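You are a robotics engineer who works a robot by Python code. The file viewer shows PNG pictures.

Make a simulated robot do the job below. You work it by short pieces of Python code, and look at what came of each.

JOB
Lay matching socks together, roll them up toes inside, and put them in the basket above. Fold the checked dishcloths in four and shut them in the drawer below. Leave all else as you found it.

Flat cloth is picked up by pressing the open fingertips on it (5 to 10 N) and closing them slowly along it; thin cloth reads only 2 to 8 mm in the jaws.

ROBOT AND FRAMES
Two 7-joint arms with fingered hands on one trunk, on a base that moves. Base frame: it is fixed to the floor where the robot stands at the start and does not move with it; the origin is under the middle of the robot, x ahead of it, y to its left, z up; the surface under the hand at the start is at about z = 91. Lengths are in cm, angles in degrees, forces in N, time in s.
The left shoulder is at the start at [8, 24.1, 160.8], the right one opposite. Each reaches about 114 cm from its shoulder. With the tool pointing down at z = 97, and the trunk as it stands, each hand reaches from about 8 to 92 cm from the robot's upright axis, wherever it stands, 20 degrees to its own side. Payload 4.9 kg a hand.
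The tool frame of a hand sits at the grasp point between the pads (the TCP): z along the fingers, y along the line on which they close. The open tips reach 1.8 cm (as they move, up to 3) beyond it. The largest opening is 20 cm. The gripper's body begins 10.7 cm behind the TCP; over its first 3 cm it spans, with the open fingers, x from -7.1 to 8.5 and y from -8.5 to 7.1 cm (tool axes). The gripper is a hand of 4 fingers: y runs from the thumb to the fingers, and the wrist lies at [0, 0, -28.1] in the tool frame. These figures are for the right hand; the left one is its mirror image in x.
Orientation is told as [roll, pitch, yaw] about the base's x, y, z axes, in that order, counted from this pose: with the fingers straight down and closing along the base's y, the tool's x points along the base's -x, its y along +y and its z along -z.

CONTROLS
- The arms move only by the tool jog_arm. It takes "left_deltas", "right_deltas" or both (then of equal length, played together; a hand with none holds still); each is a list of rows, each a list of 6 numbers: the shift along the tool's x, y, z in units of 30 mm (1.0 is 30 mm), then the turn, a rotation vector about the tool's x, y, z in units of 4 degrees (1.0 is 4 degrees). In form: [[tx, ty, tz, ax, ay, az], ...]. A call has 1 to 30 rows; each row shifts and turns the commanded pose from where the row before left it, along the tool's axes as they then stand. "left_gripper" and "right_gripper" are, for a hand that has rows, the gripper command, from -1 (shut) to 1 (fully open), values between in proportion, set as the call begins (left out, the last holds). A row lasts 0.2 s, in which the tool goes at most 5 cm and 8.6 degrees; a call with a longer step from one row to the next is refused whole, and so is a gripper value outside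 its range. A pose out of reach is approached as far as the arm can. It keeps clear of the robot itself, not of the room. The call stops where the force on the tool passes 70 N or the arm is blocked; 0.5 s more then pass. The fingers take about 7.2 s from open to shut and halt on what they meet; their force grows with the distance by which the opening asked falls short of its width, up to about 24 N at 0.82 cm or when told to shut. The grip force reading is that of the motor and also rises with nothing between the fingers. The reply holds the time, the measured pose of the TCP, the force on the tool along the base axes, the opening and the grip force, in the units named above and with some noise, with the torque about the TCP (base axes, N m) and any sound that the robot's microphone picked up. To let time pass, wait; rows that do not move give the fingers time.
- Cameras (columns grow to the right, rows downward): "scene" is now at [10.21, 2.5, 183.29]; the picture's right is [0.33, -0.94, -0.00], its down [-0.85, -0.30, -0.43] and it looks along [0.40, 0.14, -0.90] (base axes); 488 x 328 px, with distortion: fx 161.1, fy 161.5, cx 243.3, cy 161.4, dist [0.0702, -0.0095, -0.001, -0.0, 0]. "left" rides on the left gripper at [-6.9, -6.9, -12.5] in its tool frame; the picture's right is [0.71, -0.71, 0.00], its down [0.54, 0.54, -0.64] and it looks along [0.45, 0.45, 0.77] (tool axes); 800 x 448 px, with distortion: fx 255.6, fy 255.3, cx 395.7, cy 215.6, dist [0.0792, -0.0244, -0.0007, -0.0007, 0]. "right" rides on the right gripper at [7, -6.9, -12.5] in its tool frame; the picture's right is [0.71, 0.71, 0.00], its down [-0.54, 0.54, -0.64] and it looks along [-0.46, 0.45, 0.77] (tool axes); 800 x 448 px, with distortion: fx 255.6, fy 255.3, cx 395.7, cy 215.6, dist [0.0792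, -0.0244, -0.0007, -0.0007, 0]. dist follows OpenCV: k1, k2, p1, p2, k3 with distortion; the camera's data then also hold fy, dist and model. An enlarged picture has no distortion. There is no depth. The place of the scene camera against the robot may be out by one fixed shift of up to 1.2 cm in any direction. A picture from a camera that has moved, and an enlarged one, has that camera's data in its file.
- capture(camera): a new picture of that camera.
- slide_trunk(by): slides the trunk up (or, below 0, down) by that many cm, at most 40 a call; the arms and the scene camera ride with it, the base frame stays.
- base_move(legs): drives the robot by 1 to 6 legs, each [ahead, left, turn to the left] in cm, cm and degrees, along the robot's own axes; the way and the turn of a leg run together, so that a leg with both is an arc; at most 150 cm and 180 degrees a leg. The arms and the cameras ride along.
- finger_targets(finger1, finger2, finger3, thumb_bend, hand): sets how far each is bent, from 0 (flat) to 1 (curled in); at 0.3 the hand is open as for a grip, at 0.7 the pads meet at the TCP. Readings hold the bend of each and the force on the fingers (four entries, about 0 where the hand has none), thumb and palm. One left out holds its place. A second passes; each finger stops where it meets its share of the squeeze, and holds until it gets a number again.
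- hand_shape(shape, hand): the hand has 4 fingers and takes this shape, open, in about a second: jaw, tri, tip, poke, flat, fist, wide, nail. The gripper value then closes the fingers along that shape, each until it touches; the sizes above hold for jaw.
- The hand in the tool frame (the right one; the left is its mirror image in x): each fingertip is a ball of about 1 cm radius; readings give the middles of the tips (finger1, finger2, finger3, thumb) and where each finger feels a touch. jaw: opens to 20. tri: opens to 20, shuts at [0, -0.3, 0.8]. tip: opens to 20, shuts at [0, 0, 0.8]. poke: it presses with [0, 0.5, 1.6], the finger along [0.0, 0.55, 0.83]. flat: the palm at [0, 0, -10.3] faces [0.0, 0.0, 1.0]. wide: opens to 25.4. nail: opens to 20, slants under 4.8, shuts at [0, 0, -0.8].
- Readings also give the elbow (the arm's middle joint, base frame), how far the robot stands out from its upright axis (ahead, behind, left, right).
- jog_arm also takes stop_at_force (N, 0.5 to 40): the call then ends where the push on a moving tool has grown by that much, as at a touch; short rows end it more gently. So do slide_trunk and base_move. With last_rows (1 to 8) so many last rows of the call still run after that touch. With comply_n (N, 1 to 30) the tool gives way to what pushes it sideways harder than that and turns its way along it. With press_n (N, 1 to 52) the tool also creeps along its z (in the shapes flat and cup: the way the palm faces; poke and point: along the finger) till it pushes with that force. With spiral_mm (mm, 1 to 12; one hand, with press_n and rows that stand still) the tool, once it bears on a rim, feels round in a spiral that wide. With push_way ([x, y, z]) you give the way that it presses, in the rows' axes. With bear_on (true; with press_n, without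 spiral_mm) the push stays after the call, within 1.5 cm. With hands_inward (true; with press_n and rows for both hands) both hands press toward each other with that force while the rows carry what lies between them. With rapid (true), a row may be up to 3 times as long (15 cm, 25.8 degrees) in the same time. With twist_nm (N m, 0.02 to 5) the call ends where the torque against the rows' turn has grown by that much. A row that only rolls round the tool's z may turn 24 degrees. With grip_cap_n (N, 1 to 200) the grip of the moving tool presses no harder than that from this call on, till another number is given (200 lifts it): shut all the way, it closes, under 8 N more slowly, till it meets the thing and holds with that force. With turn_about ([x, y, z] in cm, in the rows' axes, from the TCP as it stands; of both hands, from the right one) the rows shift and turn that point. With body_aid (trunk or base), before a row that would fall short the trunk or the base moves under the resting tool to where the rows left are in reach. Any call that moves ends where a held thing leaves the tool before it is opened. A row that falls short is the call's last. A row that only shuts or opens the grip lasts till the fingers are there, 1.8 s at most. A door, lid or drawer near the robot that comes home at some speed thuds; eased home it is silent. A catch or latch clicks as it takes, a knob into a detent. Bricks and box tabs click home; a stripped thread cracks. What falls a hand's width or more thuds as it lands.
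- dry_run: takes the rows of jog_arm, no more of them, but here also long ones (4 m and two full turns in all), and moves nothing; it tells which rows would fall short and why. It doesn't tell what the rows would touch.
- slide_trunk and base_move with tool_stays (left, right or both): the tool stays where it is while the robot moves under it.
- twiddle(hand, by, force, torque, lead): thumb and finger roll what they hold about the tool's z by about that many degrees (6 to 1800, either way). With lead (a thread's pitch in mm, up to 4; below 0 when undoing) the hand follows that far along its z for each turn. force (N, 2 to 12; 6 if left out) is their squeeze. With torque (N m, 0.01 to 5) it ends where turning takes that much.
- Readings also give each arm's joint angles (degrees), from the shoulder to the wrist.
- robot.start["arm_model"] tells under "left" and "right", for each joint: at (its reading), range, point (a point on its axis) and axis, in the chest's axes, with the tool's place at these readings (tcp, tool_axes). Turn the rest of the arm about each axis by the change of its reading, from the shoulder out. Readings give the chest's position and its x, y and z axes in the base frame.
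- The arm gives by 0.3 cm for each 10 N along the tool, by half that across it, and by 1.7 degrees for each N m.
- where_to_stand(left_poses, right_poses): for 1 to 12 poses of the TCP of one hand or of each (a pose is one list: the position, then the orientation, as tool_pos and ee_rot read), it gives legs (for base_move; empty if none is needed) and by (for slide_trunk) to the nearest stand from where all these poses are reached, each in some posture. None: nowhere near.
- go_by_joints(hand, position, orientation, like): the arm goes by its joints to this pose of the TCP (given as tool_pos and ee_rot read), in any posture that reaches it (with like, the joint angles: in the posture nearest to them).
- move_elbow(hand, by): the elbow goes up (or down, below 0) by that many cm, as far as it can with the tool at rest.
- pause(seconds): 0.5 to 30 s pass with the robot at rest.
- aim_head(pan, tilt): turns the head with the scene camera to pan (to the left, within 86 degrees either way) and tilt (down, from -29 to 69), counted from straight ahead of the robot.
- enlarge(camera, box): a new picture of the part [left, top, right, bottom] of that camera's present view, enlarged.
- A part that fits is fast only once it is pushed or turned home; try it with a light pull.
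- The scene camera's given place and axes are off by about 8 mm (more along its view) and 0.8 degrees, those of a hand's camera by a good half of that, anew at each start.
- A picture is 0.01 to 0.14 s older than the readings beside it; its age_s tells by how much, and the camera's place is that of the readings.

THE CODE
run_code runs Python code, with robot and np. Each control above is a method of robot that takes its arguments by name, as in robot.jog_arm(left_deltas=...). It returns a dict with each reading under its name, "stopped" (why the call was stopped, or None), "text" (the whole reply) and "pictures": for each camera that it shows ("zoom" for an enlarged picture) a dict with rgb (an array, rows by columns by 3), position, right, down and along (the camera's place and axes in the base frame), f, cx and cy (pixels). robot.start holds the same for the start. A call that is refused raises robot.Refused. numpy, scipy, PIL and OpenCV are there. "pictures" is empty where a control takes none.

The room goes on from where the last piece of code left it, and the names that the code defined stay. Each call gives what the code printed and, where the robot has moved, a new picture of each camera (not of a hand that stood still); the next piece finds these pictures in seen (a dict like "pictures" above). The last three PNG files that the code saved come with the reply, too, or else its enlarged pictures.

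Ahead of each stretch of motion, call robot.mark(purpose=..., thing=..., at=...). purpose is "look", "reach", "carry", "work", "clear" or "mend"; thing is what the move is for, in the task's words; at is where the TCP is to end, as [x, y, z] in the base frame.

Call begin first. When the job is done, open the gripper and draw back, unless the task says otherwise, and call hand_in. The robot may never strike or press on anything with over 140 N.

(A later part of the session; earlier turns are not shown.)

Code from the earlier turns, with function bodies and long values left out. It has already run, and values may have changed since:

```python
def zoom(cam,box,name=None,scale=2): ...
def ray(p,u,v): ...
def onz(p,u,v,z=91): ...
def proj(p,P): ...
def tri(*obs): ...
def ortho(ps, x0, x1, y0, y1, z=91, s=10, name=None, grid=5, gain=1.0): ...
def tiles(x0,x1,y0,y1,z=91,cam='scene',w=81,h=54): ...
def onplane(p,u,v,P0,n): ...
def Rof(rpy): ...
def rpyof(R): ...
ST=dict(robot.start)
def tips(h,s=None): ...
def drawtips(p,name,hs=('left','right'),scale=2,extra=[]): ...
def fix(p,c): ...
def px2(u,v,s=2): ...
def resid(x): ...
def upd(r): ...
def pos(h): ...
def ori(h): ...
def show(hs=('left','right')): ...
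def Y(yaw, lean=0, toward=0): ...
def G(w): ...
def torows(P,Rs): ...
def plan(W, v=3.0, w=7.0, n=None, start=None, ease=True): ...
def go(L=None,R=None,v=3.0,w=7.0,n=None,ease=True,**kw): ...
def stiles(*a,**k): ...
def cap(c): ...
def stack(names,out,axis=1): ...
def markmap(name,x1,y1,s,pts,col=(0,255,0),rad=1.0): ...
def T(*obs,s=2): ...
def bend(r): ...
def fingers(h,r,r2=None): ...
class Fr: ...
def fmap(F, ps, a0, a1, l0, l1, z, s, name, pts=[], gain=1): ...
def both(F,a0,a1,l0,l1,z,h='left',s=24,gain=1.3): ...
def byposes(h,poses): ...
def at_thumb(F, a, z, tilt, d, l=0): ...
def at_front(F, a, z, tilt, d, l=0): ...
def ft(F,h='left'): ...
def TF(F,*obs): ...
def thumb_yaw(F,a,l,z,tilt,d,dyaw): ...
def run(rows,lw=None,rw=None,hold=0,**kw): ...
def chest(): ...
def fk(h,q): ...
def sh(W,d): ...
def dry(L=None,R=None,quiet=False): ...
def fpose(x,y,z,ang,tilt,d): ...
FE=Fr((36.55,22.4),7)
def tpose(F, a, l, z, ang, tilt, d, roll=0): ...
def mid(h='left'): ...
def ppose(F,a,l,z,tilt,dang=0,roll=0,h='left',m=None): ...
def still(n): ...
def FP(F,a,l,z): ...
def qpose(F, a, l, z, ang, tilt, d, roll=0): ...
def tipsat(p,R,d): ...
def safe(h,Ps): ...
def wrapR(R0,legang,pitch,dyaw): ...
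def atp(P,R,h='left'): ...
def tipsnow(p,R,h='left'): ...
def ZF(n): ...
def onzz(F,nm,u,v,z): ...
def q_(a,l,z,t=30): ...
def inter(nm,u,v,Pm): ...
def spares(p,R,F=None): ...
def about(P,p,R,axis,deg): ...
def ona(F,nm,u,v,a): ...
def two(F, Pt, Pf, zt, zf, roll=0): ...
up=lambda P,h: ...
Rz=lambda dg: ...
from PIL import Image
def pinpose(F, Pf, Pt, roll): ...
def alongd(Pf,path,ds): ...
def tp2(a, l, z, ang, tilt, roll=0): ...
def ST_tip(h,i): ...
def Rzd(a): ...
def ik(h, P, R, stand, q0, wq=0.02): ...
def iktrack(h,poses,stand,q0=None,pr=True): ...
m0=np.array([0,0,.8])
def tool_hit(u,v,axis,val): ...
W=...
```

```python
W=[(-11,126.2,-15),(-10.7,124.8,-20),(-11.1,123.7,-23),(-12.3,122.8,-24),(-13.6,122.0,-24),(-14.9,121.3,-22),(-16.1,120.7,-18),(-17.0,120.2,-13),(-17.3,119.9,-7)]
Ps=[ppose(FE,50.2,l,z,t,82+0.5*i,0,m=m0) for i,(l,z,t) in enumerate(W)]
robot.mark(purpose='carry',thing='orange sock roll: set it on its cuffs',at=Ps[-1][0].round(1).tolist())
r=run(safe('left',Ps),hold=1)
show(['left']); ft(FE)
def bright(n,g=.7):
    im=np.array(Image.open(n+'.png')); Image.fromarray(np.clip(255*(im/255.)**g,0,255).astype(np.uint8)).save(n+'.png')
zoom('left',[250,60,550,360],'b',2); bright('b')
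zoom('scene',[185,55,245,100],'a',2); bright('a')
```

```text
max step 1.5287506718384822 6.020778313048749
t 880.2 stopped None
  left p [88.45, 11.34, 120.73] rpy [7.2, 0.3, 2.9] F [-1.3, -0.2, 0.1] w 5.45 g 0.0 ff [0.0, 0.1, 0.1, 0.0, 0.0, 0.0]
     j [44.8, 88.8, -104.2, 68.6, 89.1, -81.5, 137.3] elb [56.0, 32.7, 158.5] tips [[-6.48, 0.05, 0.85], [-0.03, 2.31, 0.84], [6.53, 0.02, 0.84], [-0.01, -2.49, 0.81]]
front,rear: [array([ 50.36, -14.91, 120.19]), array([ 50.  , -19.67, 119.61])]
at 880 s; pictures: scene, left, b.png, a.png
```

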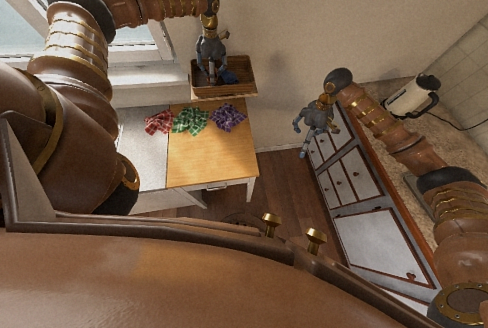

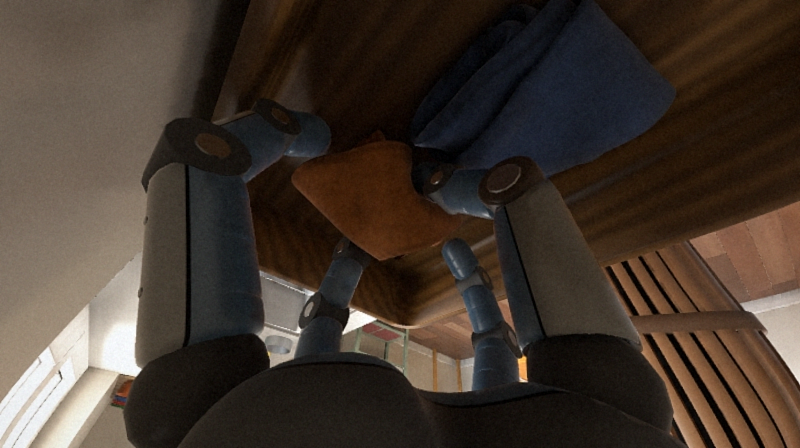

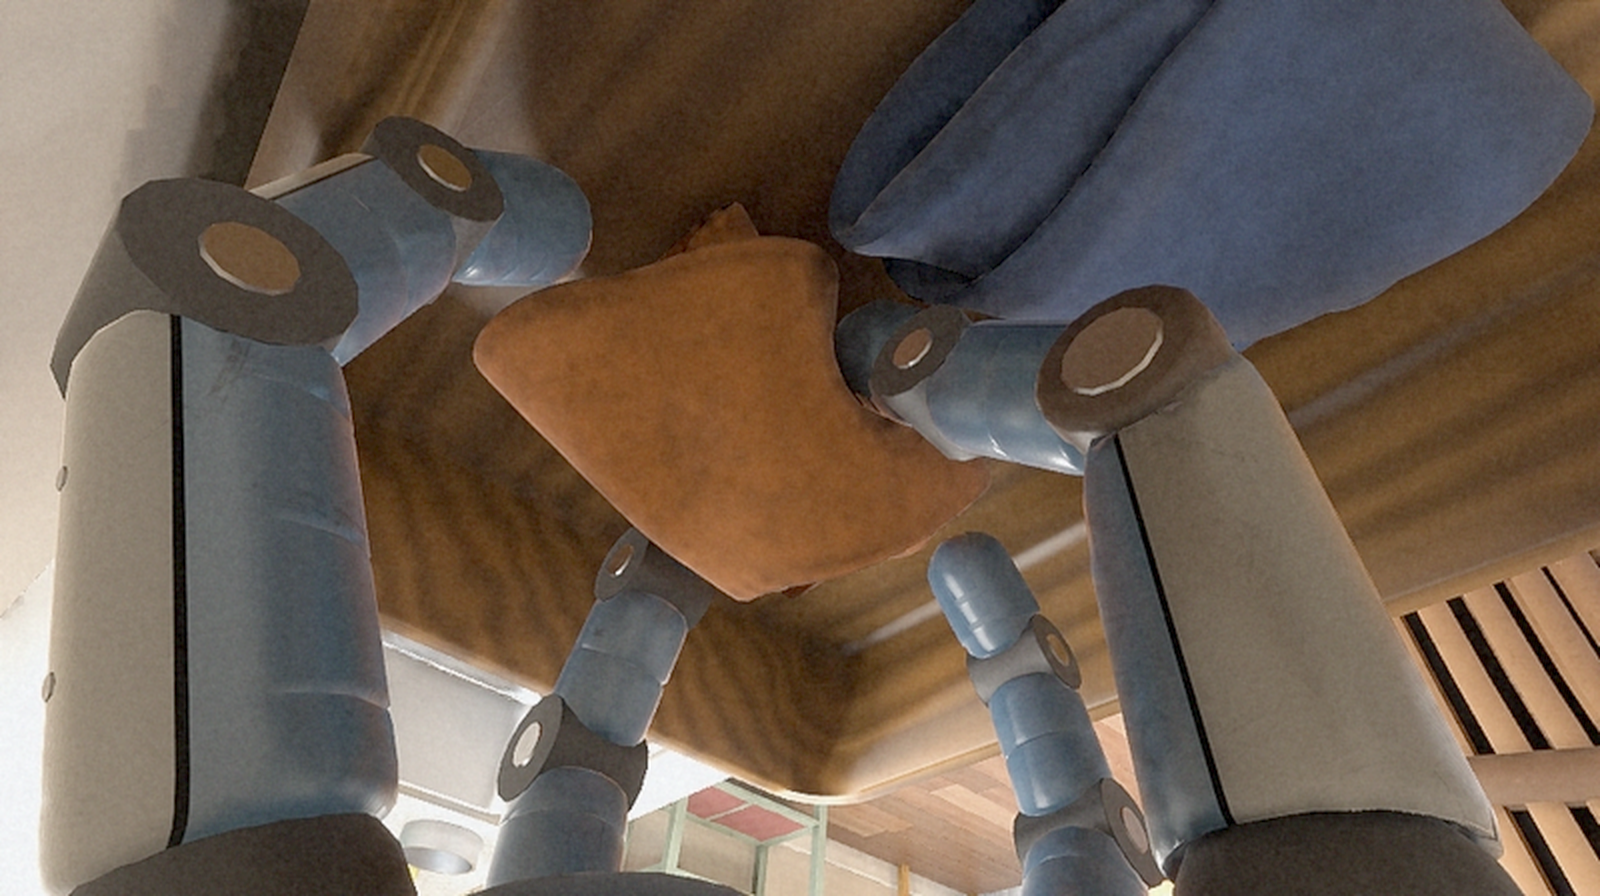

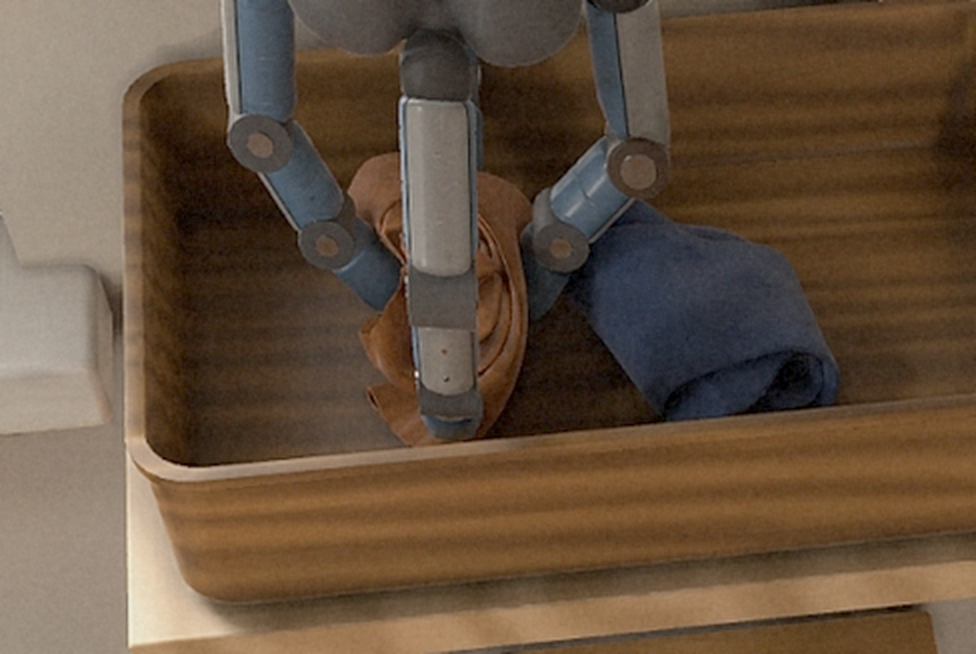

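```python
W=[(-17.0,119.5,-2),(-16.6,119.15,2),(-16.3,118.9,5)]
Ps=[ppose(FE,50.1,l,z,t,87,0,m=m0) for i,(l,z,t) in enumerate(W)]
robot.mark(purpose='clear',thing='orange sock roll',at=Ps[-1][0].round(1).tolist())
r=run(safe('left',Ps))
show(['left'])
r=upd(robot.finger_targets(hand='left',thumb_bend=bend(3.9),finger2=bend(5.3)))
r=upd(robot.pause(seconds=4.0))
show(['left']); ft(FE)
zoom('left',[250,60,550,360],'b',2); bright('b')
zoom('scene',[185,55,245,100],'a',2); bright('a')
```

```text
max step 0.5746548102174576 5.326260849647673
t 881.3 stopped None
  left p [88.25, 12.34, 119.61] rpy [-4.8, -0.1, 4.1] F [-2.3, -0.9, 1.0] w 5.45 g 0.1 ff [0.0, 0.0, 0.0, 0.1, 0.1, 0.0]
     j [52.0, 85.2, -100.4, 71.3, 92.1, -75.0, 133.3] elb [53.7, 37.7, 156.3] tips [[-6.48, 0.05, 0.85], [-0.03, 2.31, 0.84], [6.53, 0.02, 0.84], [-0.01, -2.49, 0.81]]
t 887.4 stopped None
  left p [88.34, 12.27, 119.66] rpy [-4.8, 0.0, 4.1] F [-2.6, -1.5, 1.4] w 6.12 g 0.1 ff [0.0, 0.0, 0.0, 0.0, 0.0, 0.0]
     j [51.9, 85.2, -100.4, 71.1, 92.2, -75.1, 133.3] elb [53.7, 37.6, 156.3] tips [[-6.48, 0.05, 0.85], [0.0, 5.41, 0.83], [6.53, 0.02, 0.84], [0.12, -3.95, 0.84]]
front,rear: [array([ 50.44, -11.05, 118.38]), array([ 49.85, -20.36, 119.15])]
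at 887 s; pictures: scene, left, b.png, a.png
```

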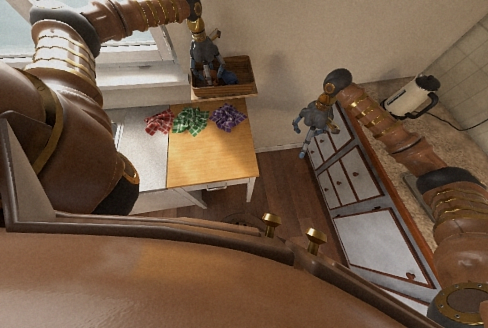

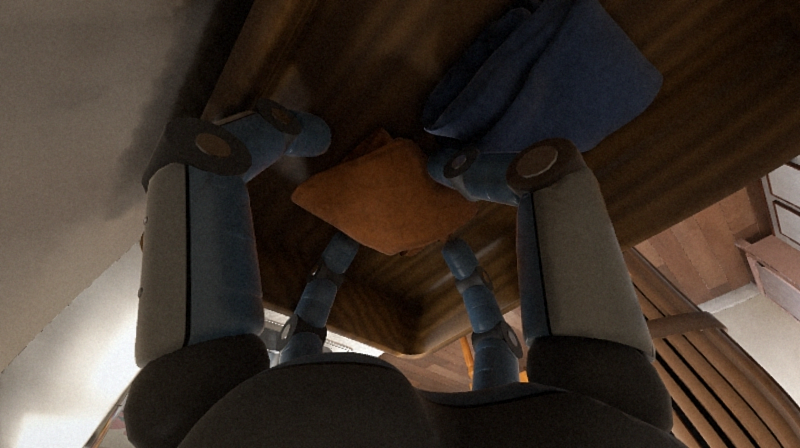

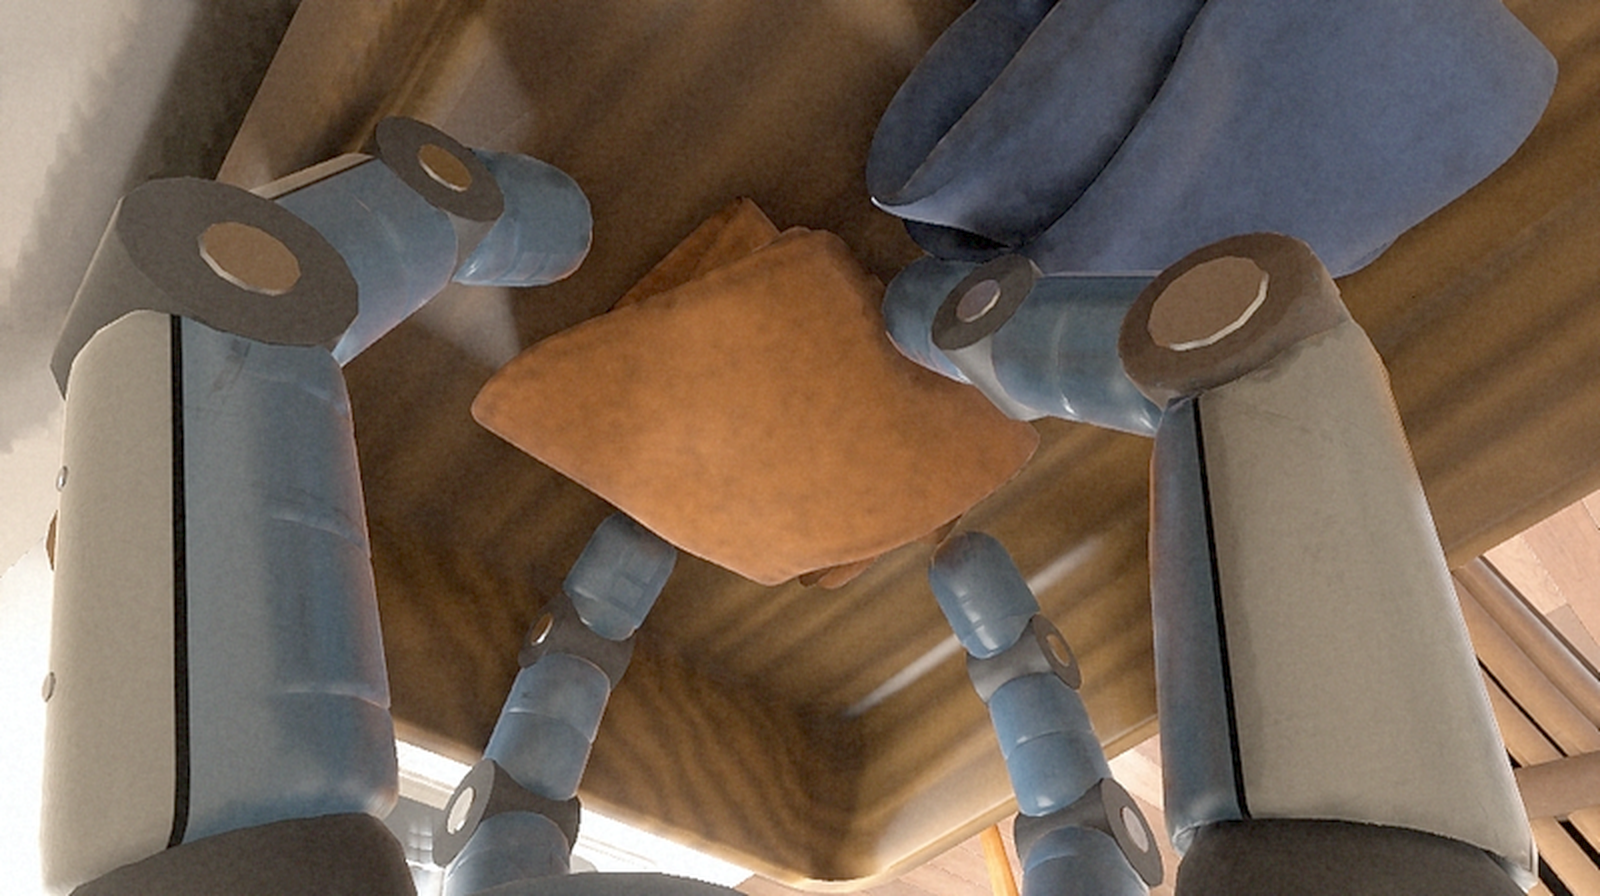

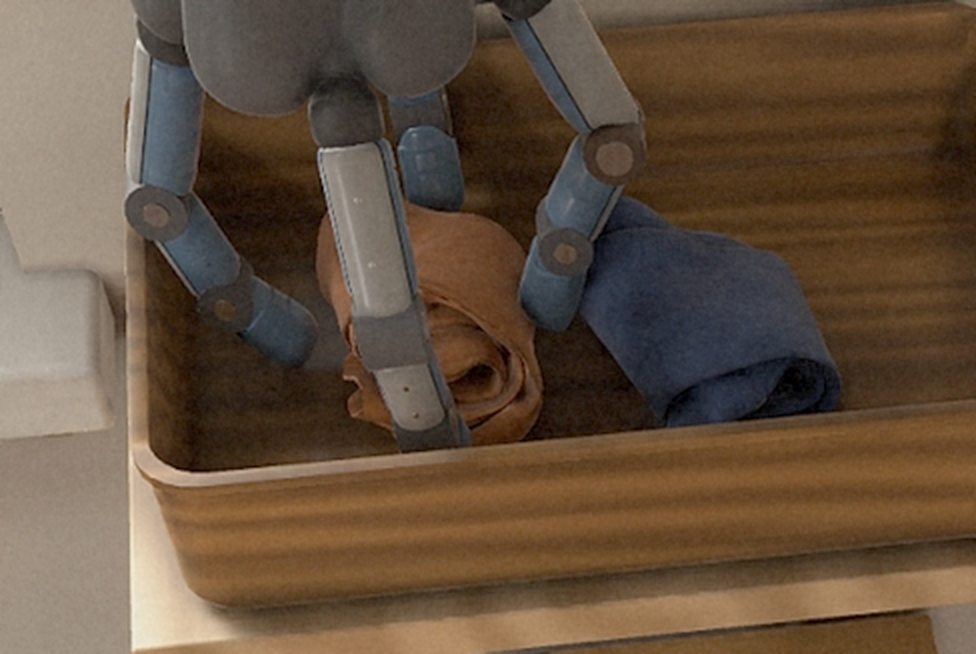

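```python
W=[ppose(FE,50.1,-16.15,121.5,4,87,0,m=m0),ppose(FE,49.5,-15.8,126,2,86,0,m=m0),ppose(FE,42,-11,130,0,75,0,m=m0),ppose(FE,30,0,129,0,55,0,m=m0)]
robot.mark(purpose='clear',thing='orange sock roll',at=W[-1][0].round(1).tolist())
r=go(L=W,v=2.4)
show(['left'])
zoom('scene',[190,55,255,100],'a',2); bright('a')
p=cap('scene'); Image.fromarray(p['rgb']).resize((1464,984),Image.LANCZOS).save('s.png')
```

```text
t 891.2 stopped None
  left p [66.27, 26.14, 129.66] rpy [-0.3, -0.4, -27.7] F [-1.2, -0.5, 0.8] w 6.12 g 0.1 ff [0.1, 0.0, 0.0, 0.0, 0.0, 0.1]
     j [83.9, 96.4, -97.7, 116.2, 92.3, -79.7, 114.0] elb [37.1, 55.7, 164.8] tips [[-6.48, 0.05, 0.85], [0.0, 5.41, 0.83], [6.53, 0.02, 0.84], [0.12, -3.95, 0.84]]
at 891 s; pictures: scene, left, a.png, s.png
```

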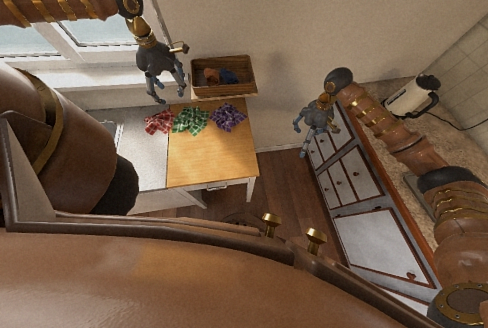

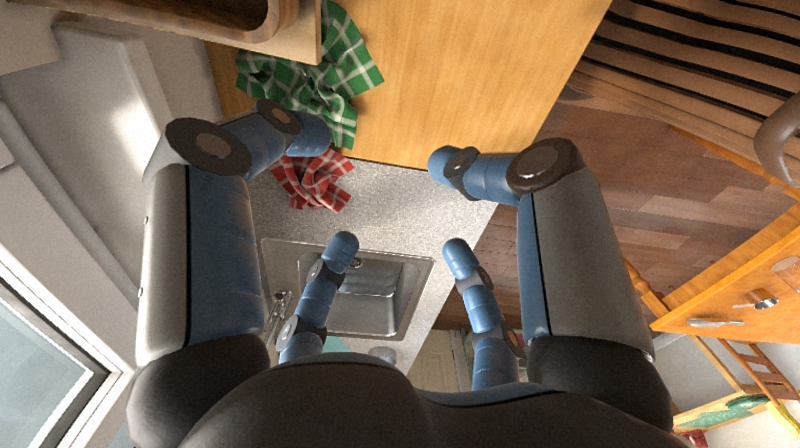

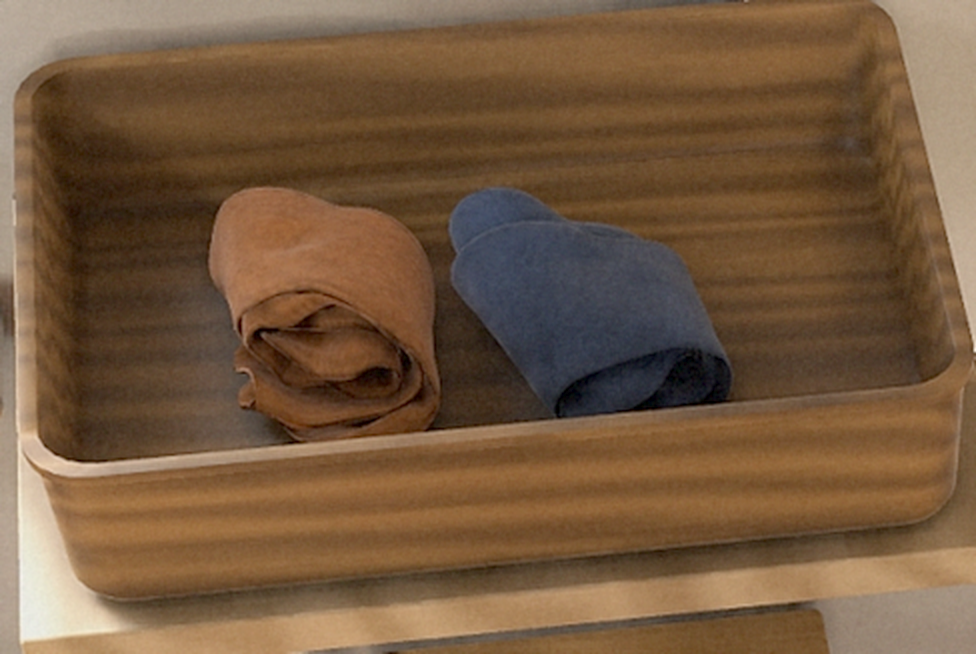

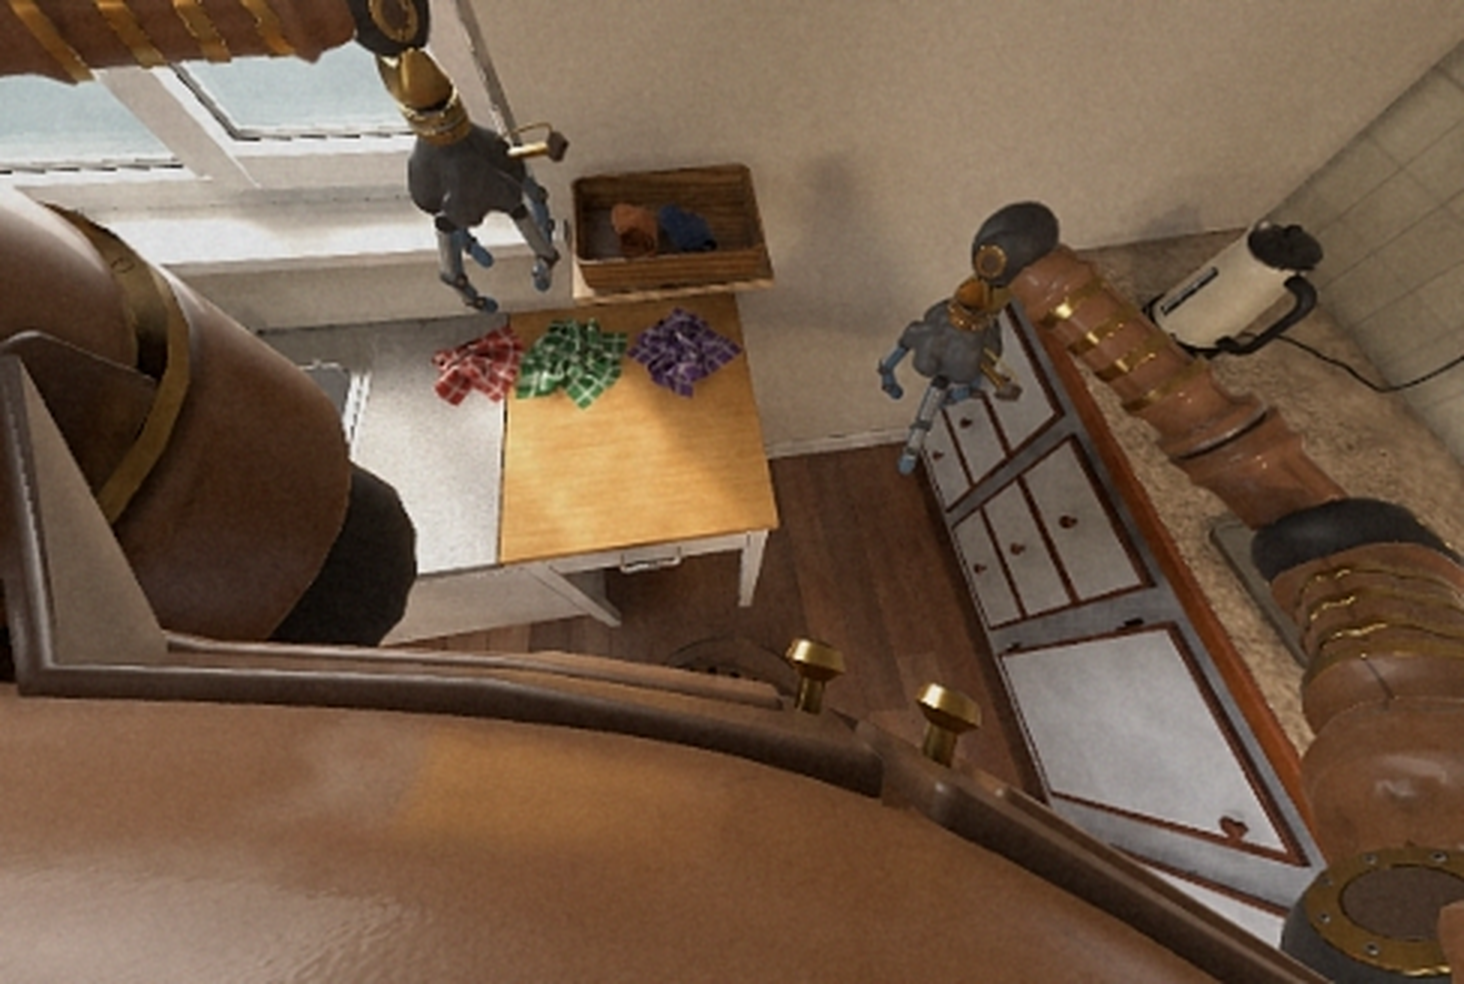

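```python
zoom('scene',[203,97,252,137],'p',2); bright('p',.75)
zoom('scene',[168,100,214,140],'g',2); bright('g',.8)
zoom('scene',[138,102,180,140],'rr',2); bright('rr',.85)
```

```text
at 891 s; pictures: p.png, g.png, rr.png
```

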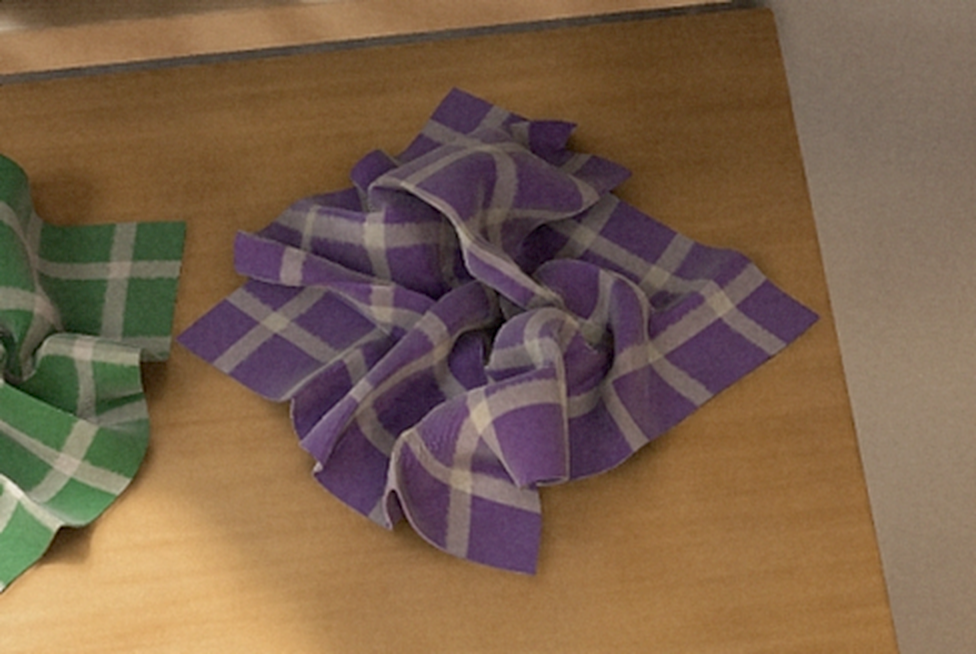

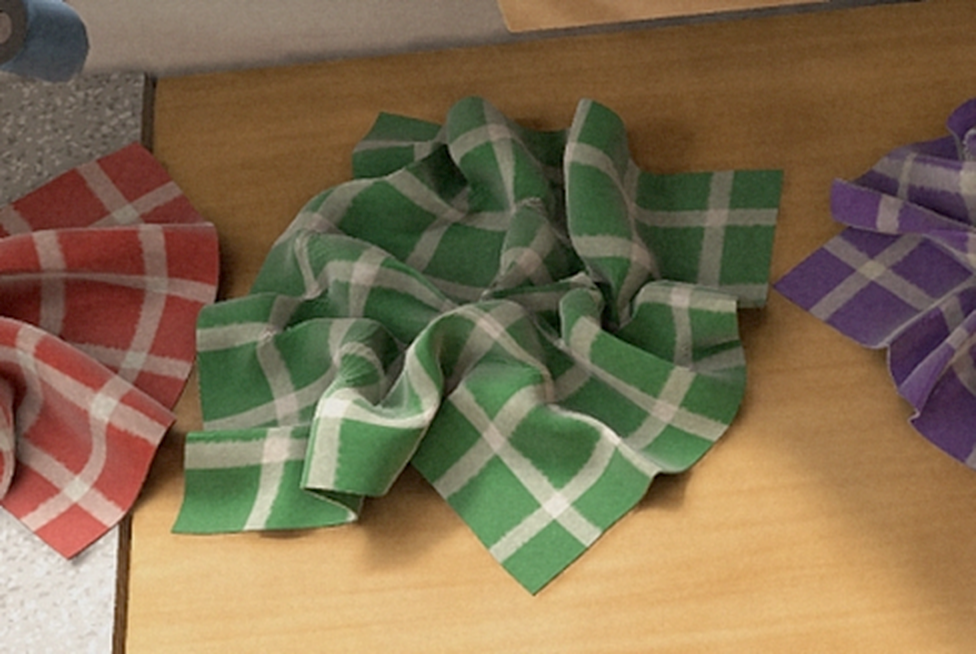

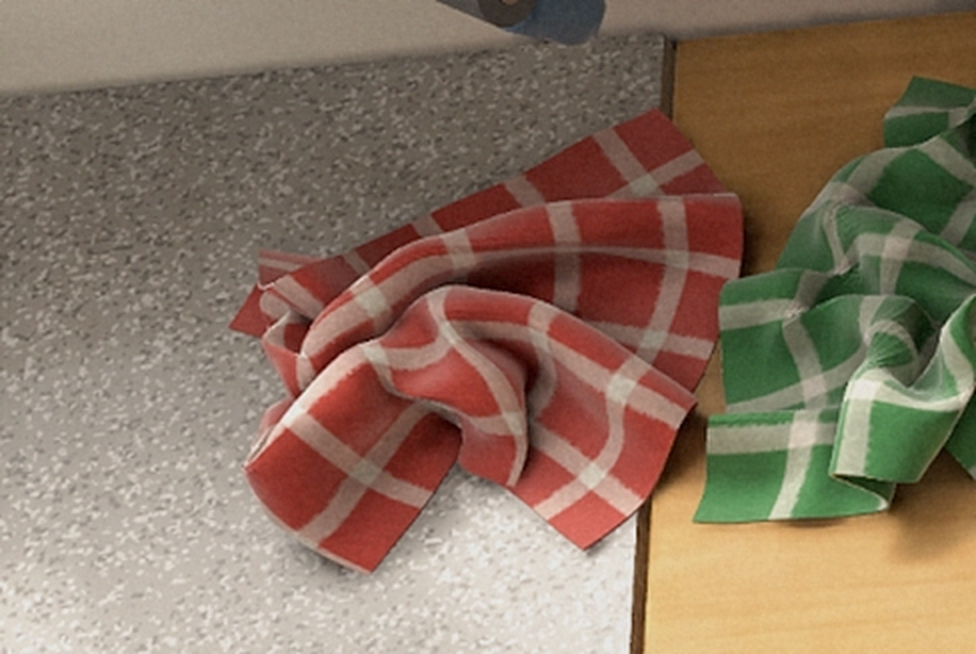

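```python
for n,cs in dict(g=[(535,595),(175,532),(380,113),(782,171)],p=[(535,573),(178,340),(455,88),(818,317)],rr=[(372,572),(585,548),(655,108),(232,327)]).items():
    print(n,[np.round(onzz(FE,n,u,v,91.35)[:2],1).tolist() for u,v in cs])
fmap(FE,stiles(62,100,-14,66),26,62,-40,42,91.4,15,'o2',[],1.25)
im=Image.open('o2.png').rotate(90,expand=True); im=im.resize((int(im.width*1.25),int(im.height*1.25)),Image.LANCZOS); im.save('o2.png')
print([np.round(onzz(FE,'p',u,v,91.35)[:2],1).tolist() for u,v in ((818,317),(775,351),(700,403),(638,447))])
print([np.round(onzz(FE,'rr',u,v,91.4)[:2],1).tolist() for u,v in ((655,108),(603,132),(513,178),(422,219),(348,252))])
```

```text
g [[31.8, 0.8], [36.8, 15.0], [57.6, 7.0], [51.9, -10.1]]
p [[32.0, -22.9], [45.7, -9.4], [57.8, -22.3], [43.2, -36.1]]
rr [[36.2, 26.9], [36.1, 19.1], [57.4, 17.3], [48.5, 33.3]]
[[43.2, -36.1], [41.6, -34.1], [39.4, -30.6], [37.6, -27.8]]
[[57.4, 17.3], [56.4, 19.4], [54.5, 22.8], [52.9, 26.3], [51.6, 29.1]]
at 891 s; pictures: o2.png
```

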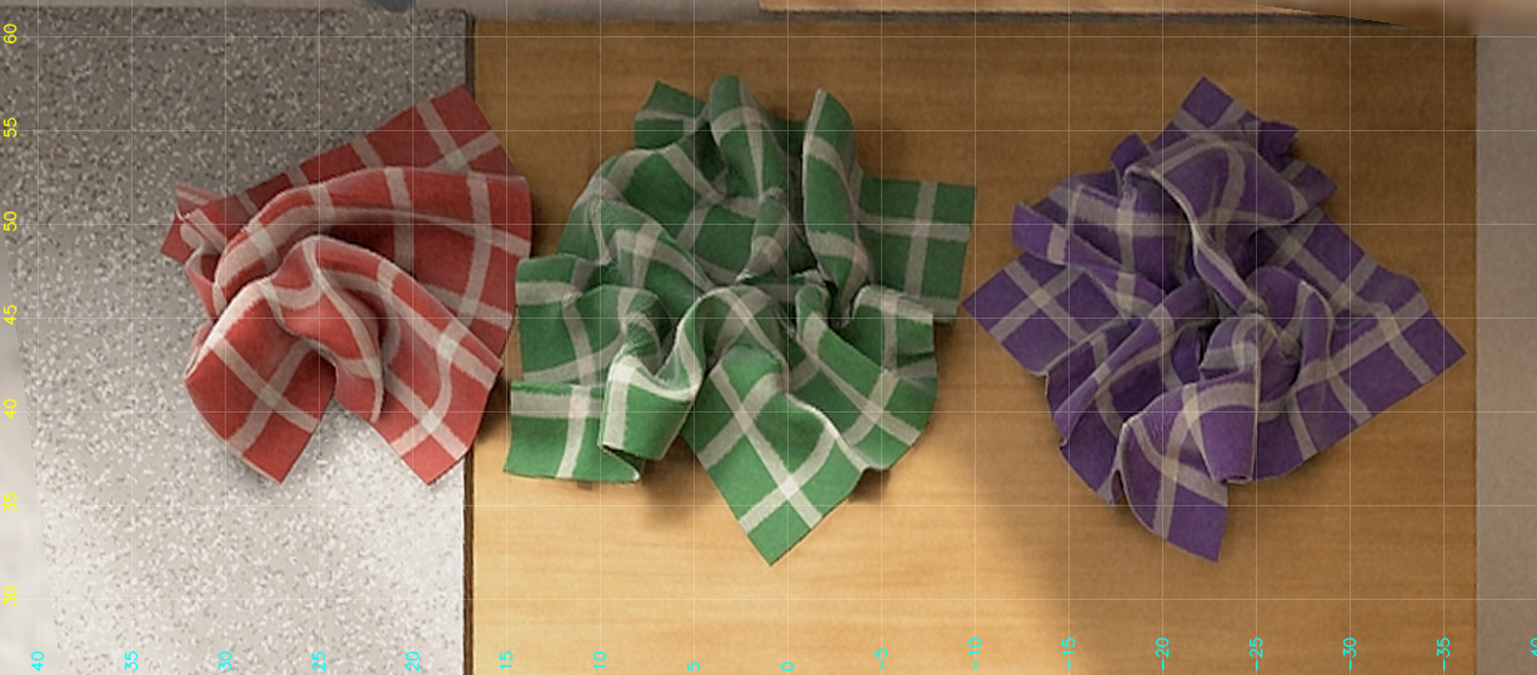

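```python
stand=(-11.75,-2.7,7,150.5)
print('right')
WR=[ppose(FE,20,-28,105,0,55,0,m=m0),qpose(FE,35.4,-21.3,92.3,25,2.5,10),qpose(FE,9,-31.5,92.3,25,2.5,10),qpose(FE,1,-34.3,92.3,25,-42,5),ppose(FE,8,-34,108,-10,18,0,m=m0),ppose(FE,16,-36,124,0,18,0,m=m0),ppose(FE,3,-36,108,-15,18,0,m=m0),ppose(FE,15,-36,94,35,18,0,m=m0),ppose(FE,12,-38,100,0,60,0,m=m0),ppose(FE,10,-38,91,-42,90,0,m=m0),ppose(FE,10,-25,104,0,90,0,m=m0),ppose(FE,10,-12,94,40,90,0,m=m0)]
iktrack('right',WR,stand)
print('left')
WL=[ppose(FE,15,5,110,0,30,0,m=m0),qpose(FE,26,-18,92.3,-40,2.5,10),qpose(FE,9,-12,92.3,10,2.5,10),qpose(FE,1,-11.7,92.3,25,-42,5),ppose(FE,16,-12,124,0,18,0,m=m0),ppose(FE,3,-12,108,-15,18,0,m=m0),ppose(FE,15,-12,94,35,18,0,m=m0)]
iktrack('left',WL,stand)
```

```text
right
[ 31.  69. -89.  90.  69. -91.   4.] 0.01 [ 39. -39. 135.]
[  8.  66. -86.  45.  70. -79.  21.] 0.01 [ 41. -22. 133.]
[  46.   64. -110.  108.   61.  -83.   51.] 0.01 [ 33. -48. 130.]
[  78.   58. -143.  128.   -9.  -58.   71.] 0.04 [ 14. -59. 124.]
[  50.   79. -103.  123.   65.  -80.   58.] 0.01 [ 34. -53. 141.]
[ 43.  94. -91. 105.  94. -88.  44.] 0.01 [ 38. -48. 154.]
[  57.   79. -108.  134.   56.  -78.   63.] 0.02 [ 31. -57. 141.]
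[  16.   71. -107.   51.   97.  -99.   19.] 0.03 [ 42. -28. 135.]
[  46.   77. -107.  105.   72.  -78.    3.] 0.01 [ 36. -50. 139.]
[  70.   50. -102.   91.   90.  -65.  -74.] 0.01 [ 19. -54. 121.]
[  33.   75. -101.  106.   72.  -84.  -15.] 0.01 [ 40. -41. 138.]
[ -17.   74. -115.   55.   81.  -99.  -13.] 0.02 [ 37.  -5. 136.]
left
[  50.   87. -103.  105.   84.  -78.   87.] 0.0 [ 22.  57. 148.]
[  19.   73. -106.   71.   79.  -72.   10.] 0.01 [ 34.  37. 136.]
[  37.   64. -109.  106.   63.  -81.   78.] 0.01 [ 25.  47. 130.]
[  40.   48. -129.  119.   -3. -103.  112.] 0.02 [ 18.  43. 119.]
[ 32.  87. -85. 101.  88. -96.  87.] 0.01 [ 31.  47. 149.]
[  34.   82. -107.  128.   59.  -88.  115.] 0.01 [ 29.  48. 143.]
[ 18.  65. -94.  51. 100. -93.  51.] 0.03 [ 32.  35. 132.]
at 891 s; pictures: none, as the robot has not moved
```

```python
def leg_to(x,y,hd):
    bx,by,bh=ST['robot x, y, heading']; t=hd-bh; d=np.array([x-bx,y-by,0])
    v=Rzd(-(bh+t/2))@d; k=np.sinc(np.radians(t/2)/np.pi); return [round(float(v[0]/k),1),round(float(v[1]/k),1),round(float(t),1)]
lg=leg_to(-11.75,-2.7,7); print(lg)
robot.mark(purpose='reach',thing='purple dishcloth',at=[54.4,-6.7,103.9])
r=upd(robot.base_move(legs=[lg])); print(r['stopped'],r['robot x, y, heading'])
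r=upd(robot.slide_trunk(by=-10)); print(r['stopped'],r['chest position'])
show(['left','right'])
p=cap('scene'); Image.fromarray(p['rgb']).resize((1464,984),Image.LANCZOS).save('s.png')
```

```text
[-9.7, -1.8, 27.2]
None [-11.97, -3.16, 6.6]
None [-11.29, -2.7, 150.44]
t 895.3 stopped None
  left p [36.54, 52.94, 119.73] rpy [-0.3, -0.3, -1.1] F [0.0, -1.1, 1.6] w 6.12 g 0.1 ff [0.1, 0.0, 0.0, 0.1, 0.0, 0.1]
     j [83.9, 96.4, -97.7, 116.2, 92.3, -79.8, 114.1] elb [-2.8, 66.4, 154.9] tips [[-6.48, 0.05, 0.85], [-0.02, 5.57, 0.78], [6.53, 0.02, 0.84], [0.12, -3.95, 0.84]]
  right p [54.05, -7.56, 104.03] rpy [-0.2, -0.1, 6.4] F [1.5, -0.2, 1.0] w 4.6 g 0.1 ff [0.0, 0.0, 0.0, 0.0, 0.1, 0.0]
     j [39.5, 57.8, -85.2, 102.3, 58.7, -100.4, -31.5] elb [32.9, -43.3, 126.9] tips [[14.64, -0.02, -1.28], [-0.02, 3.32, 0.77], [-14.58, 0.03, -1.31], [-0.02, -3.3, 0.79]]
at 895 s; pictures: scene, right, left, s.png
```

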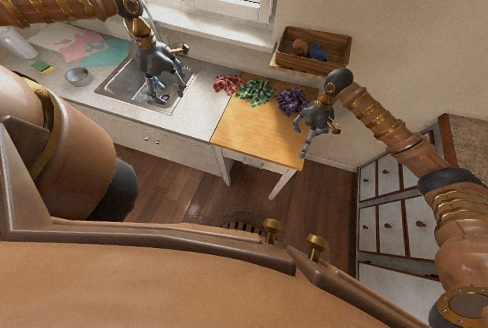

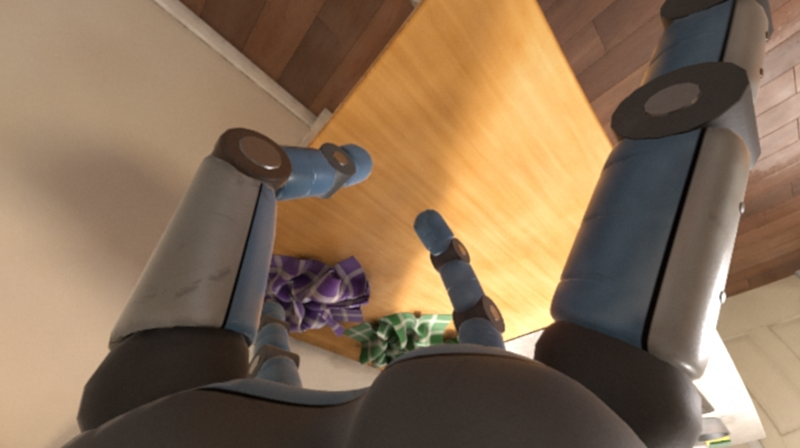

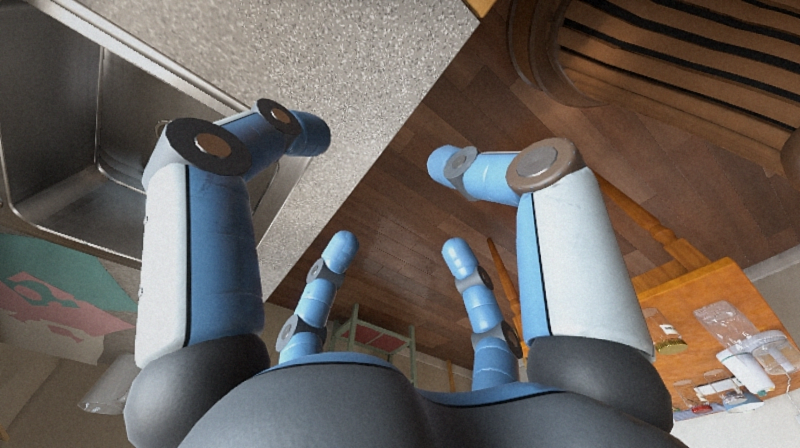

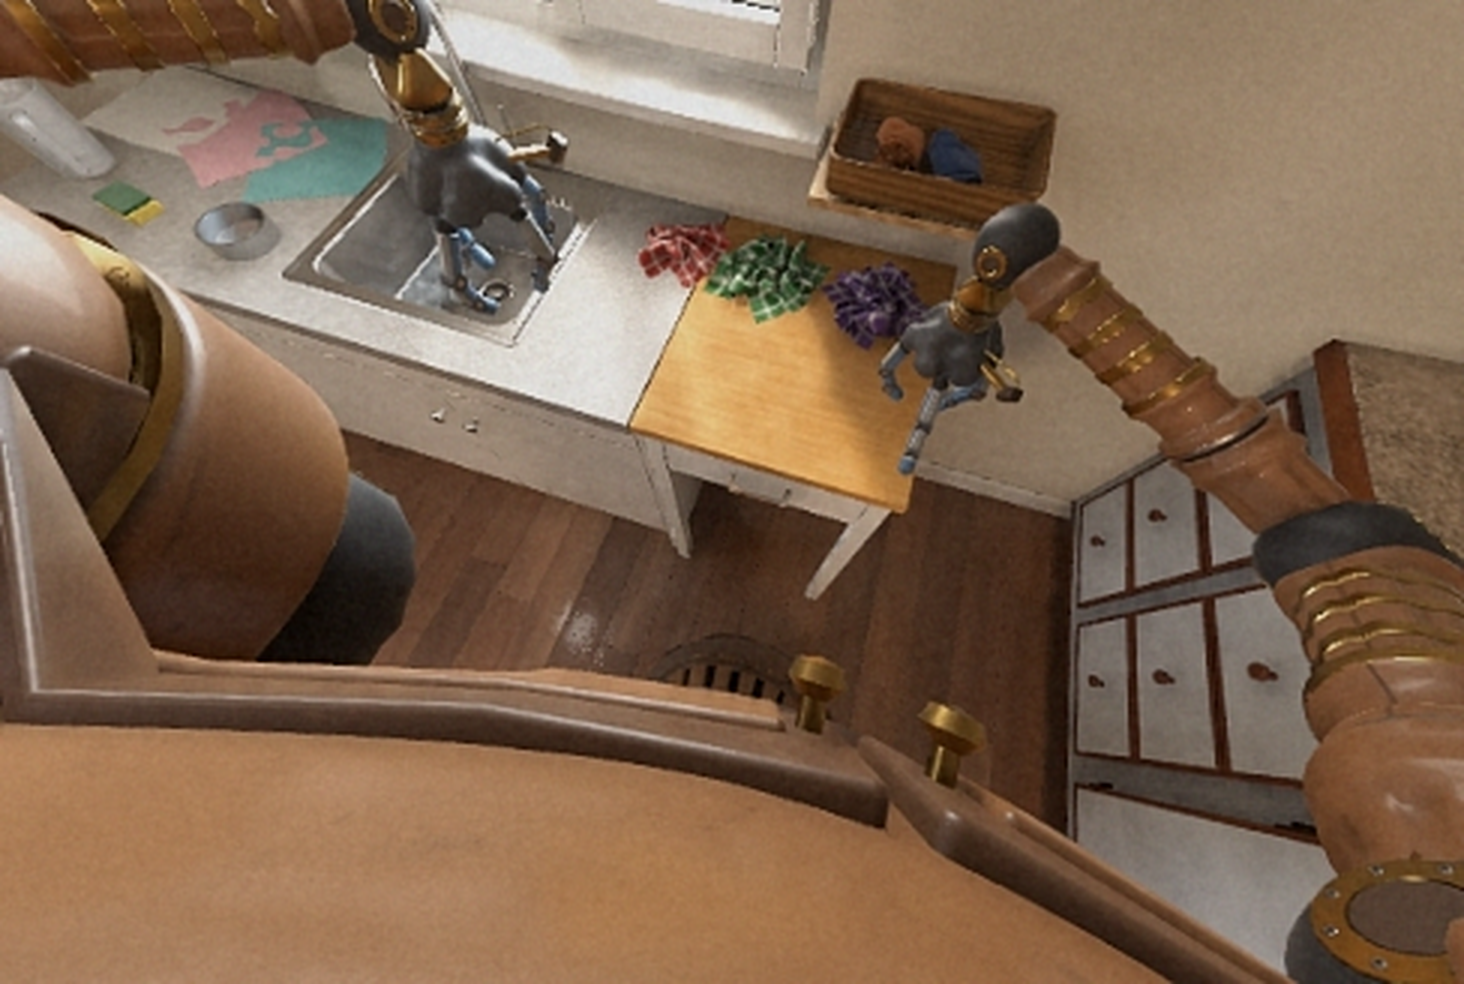

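```python
import inspect
show()
p=cap('scene'); Image.fromarray(p['rgb']).resize((1464,984),Image.LANCZOS).save('sc.png')
C=np.array([FE.O+a*FE.u+l*FE.v for a in(-5,63) for l in (-42,42)])
fmap(FE,stiles(C[:,0].min(),C[:,0].max(),C[:,1].min(),C[:,1].max()),-5,63,-42,42,91.3,13,'map',[],1.3)
```

```text
t 895.3 stopped None
  left p [36.54, 52.94, 119.73] rpy [-0.3, -0.3, -1.1] F [0.0, -1.1, 1.6] w 6.12 g 0.1 ff [0.1, 0.0, 0.0, 0.1, 0.0, 0.1]
     j [83.9, 96.4, -97.7, 116.2, 92.3, -79.8, 114.1] elb [-2.8, 66.4, 154.9] tips [[-6.48, 0.05, 0.85], [-0.02, 5.57, 0.78], [6.53, 0.02, 0.84], [0.12, -3.95, 0.84]]
  right p [54.05, -7.56, 104.03] rpy [-0.2, -0.1, 6.4] F [1.5, -0.2, 1.0] w 4.6 g 0.1 ff [0.0, 0.0, 0.0, 0.0, 0.1, 0.0]
     j [39.5, 57.8, -85.2, 102.3, 58.7, -100.4, -31.5] elb [32.9, -43.3, 126.9] tips [[14.64, -0.02, -1.28], [-0.02, 3.32, 0.77], [-14.58, 0.03, -1.31], [-0.02, -3.3, 0.79]]
at 895 s; pictures: sc.png, map.png
```

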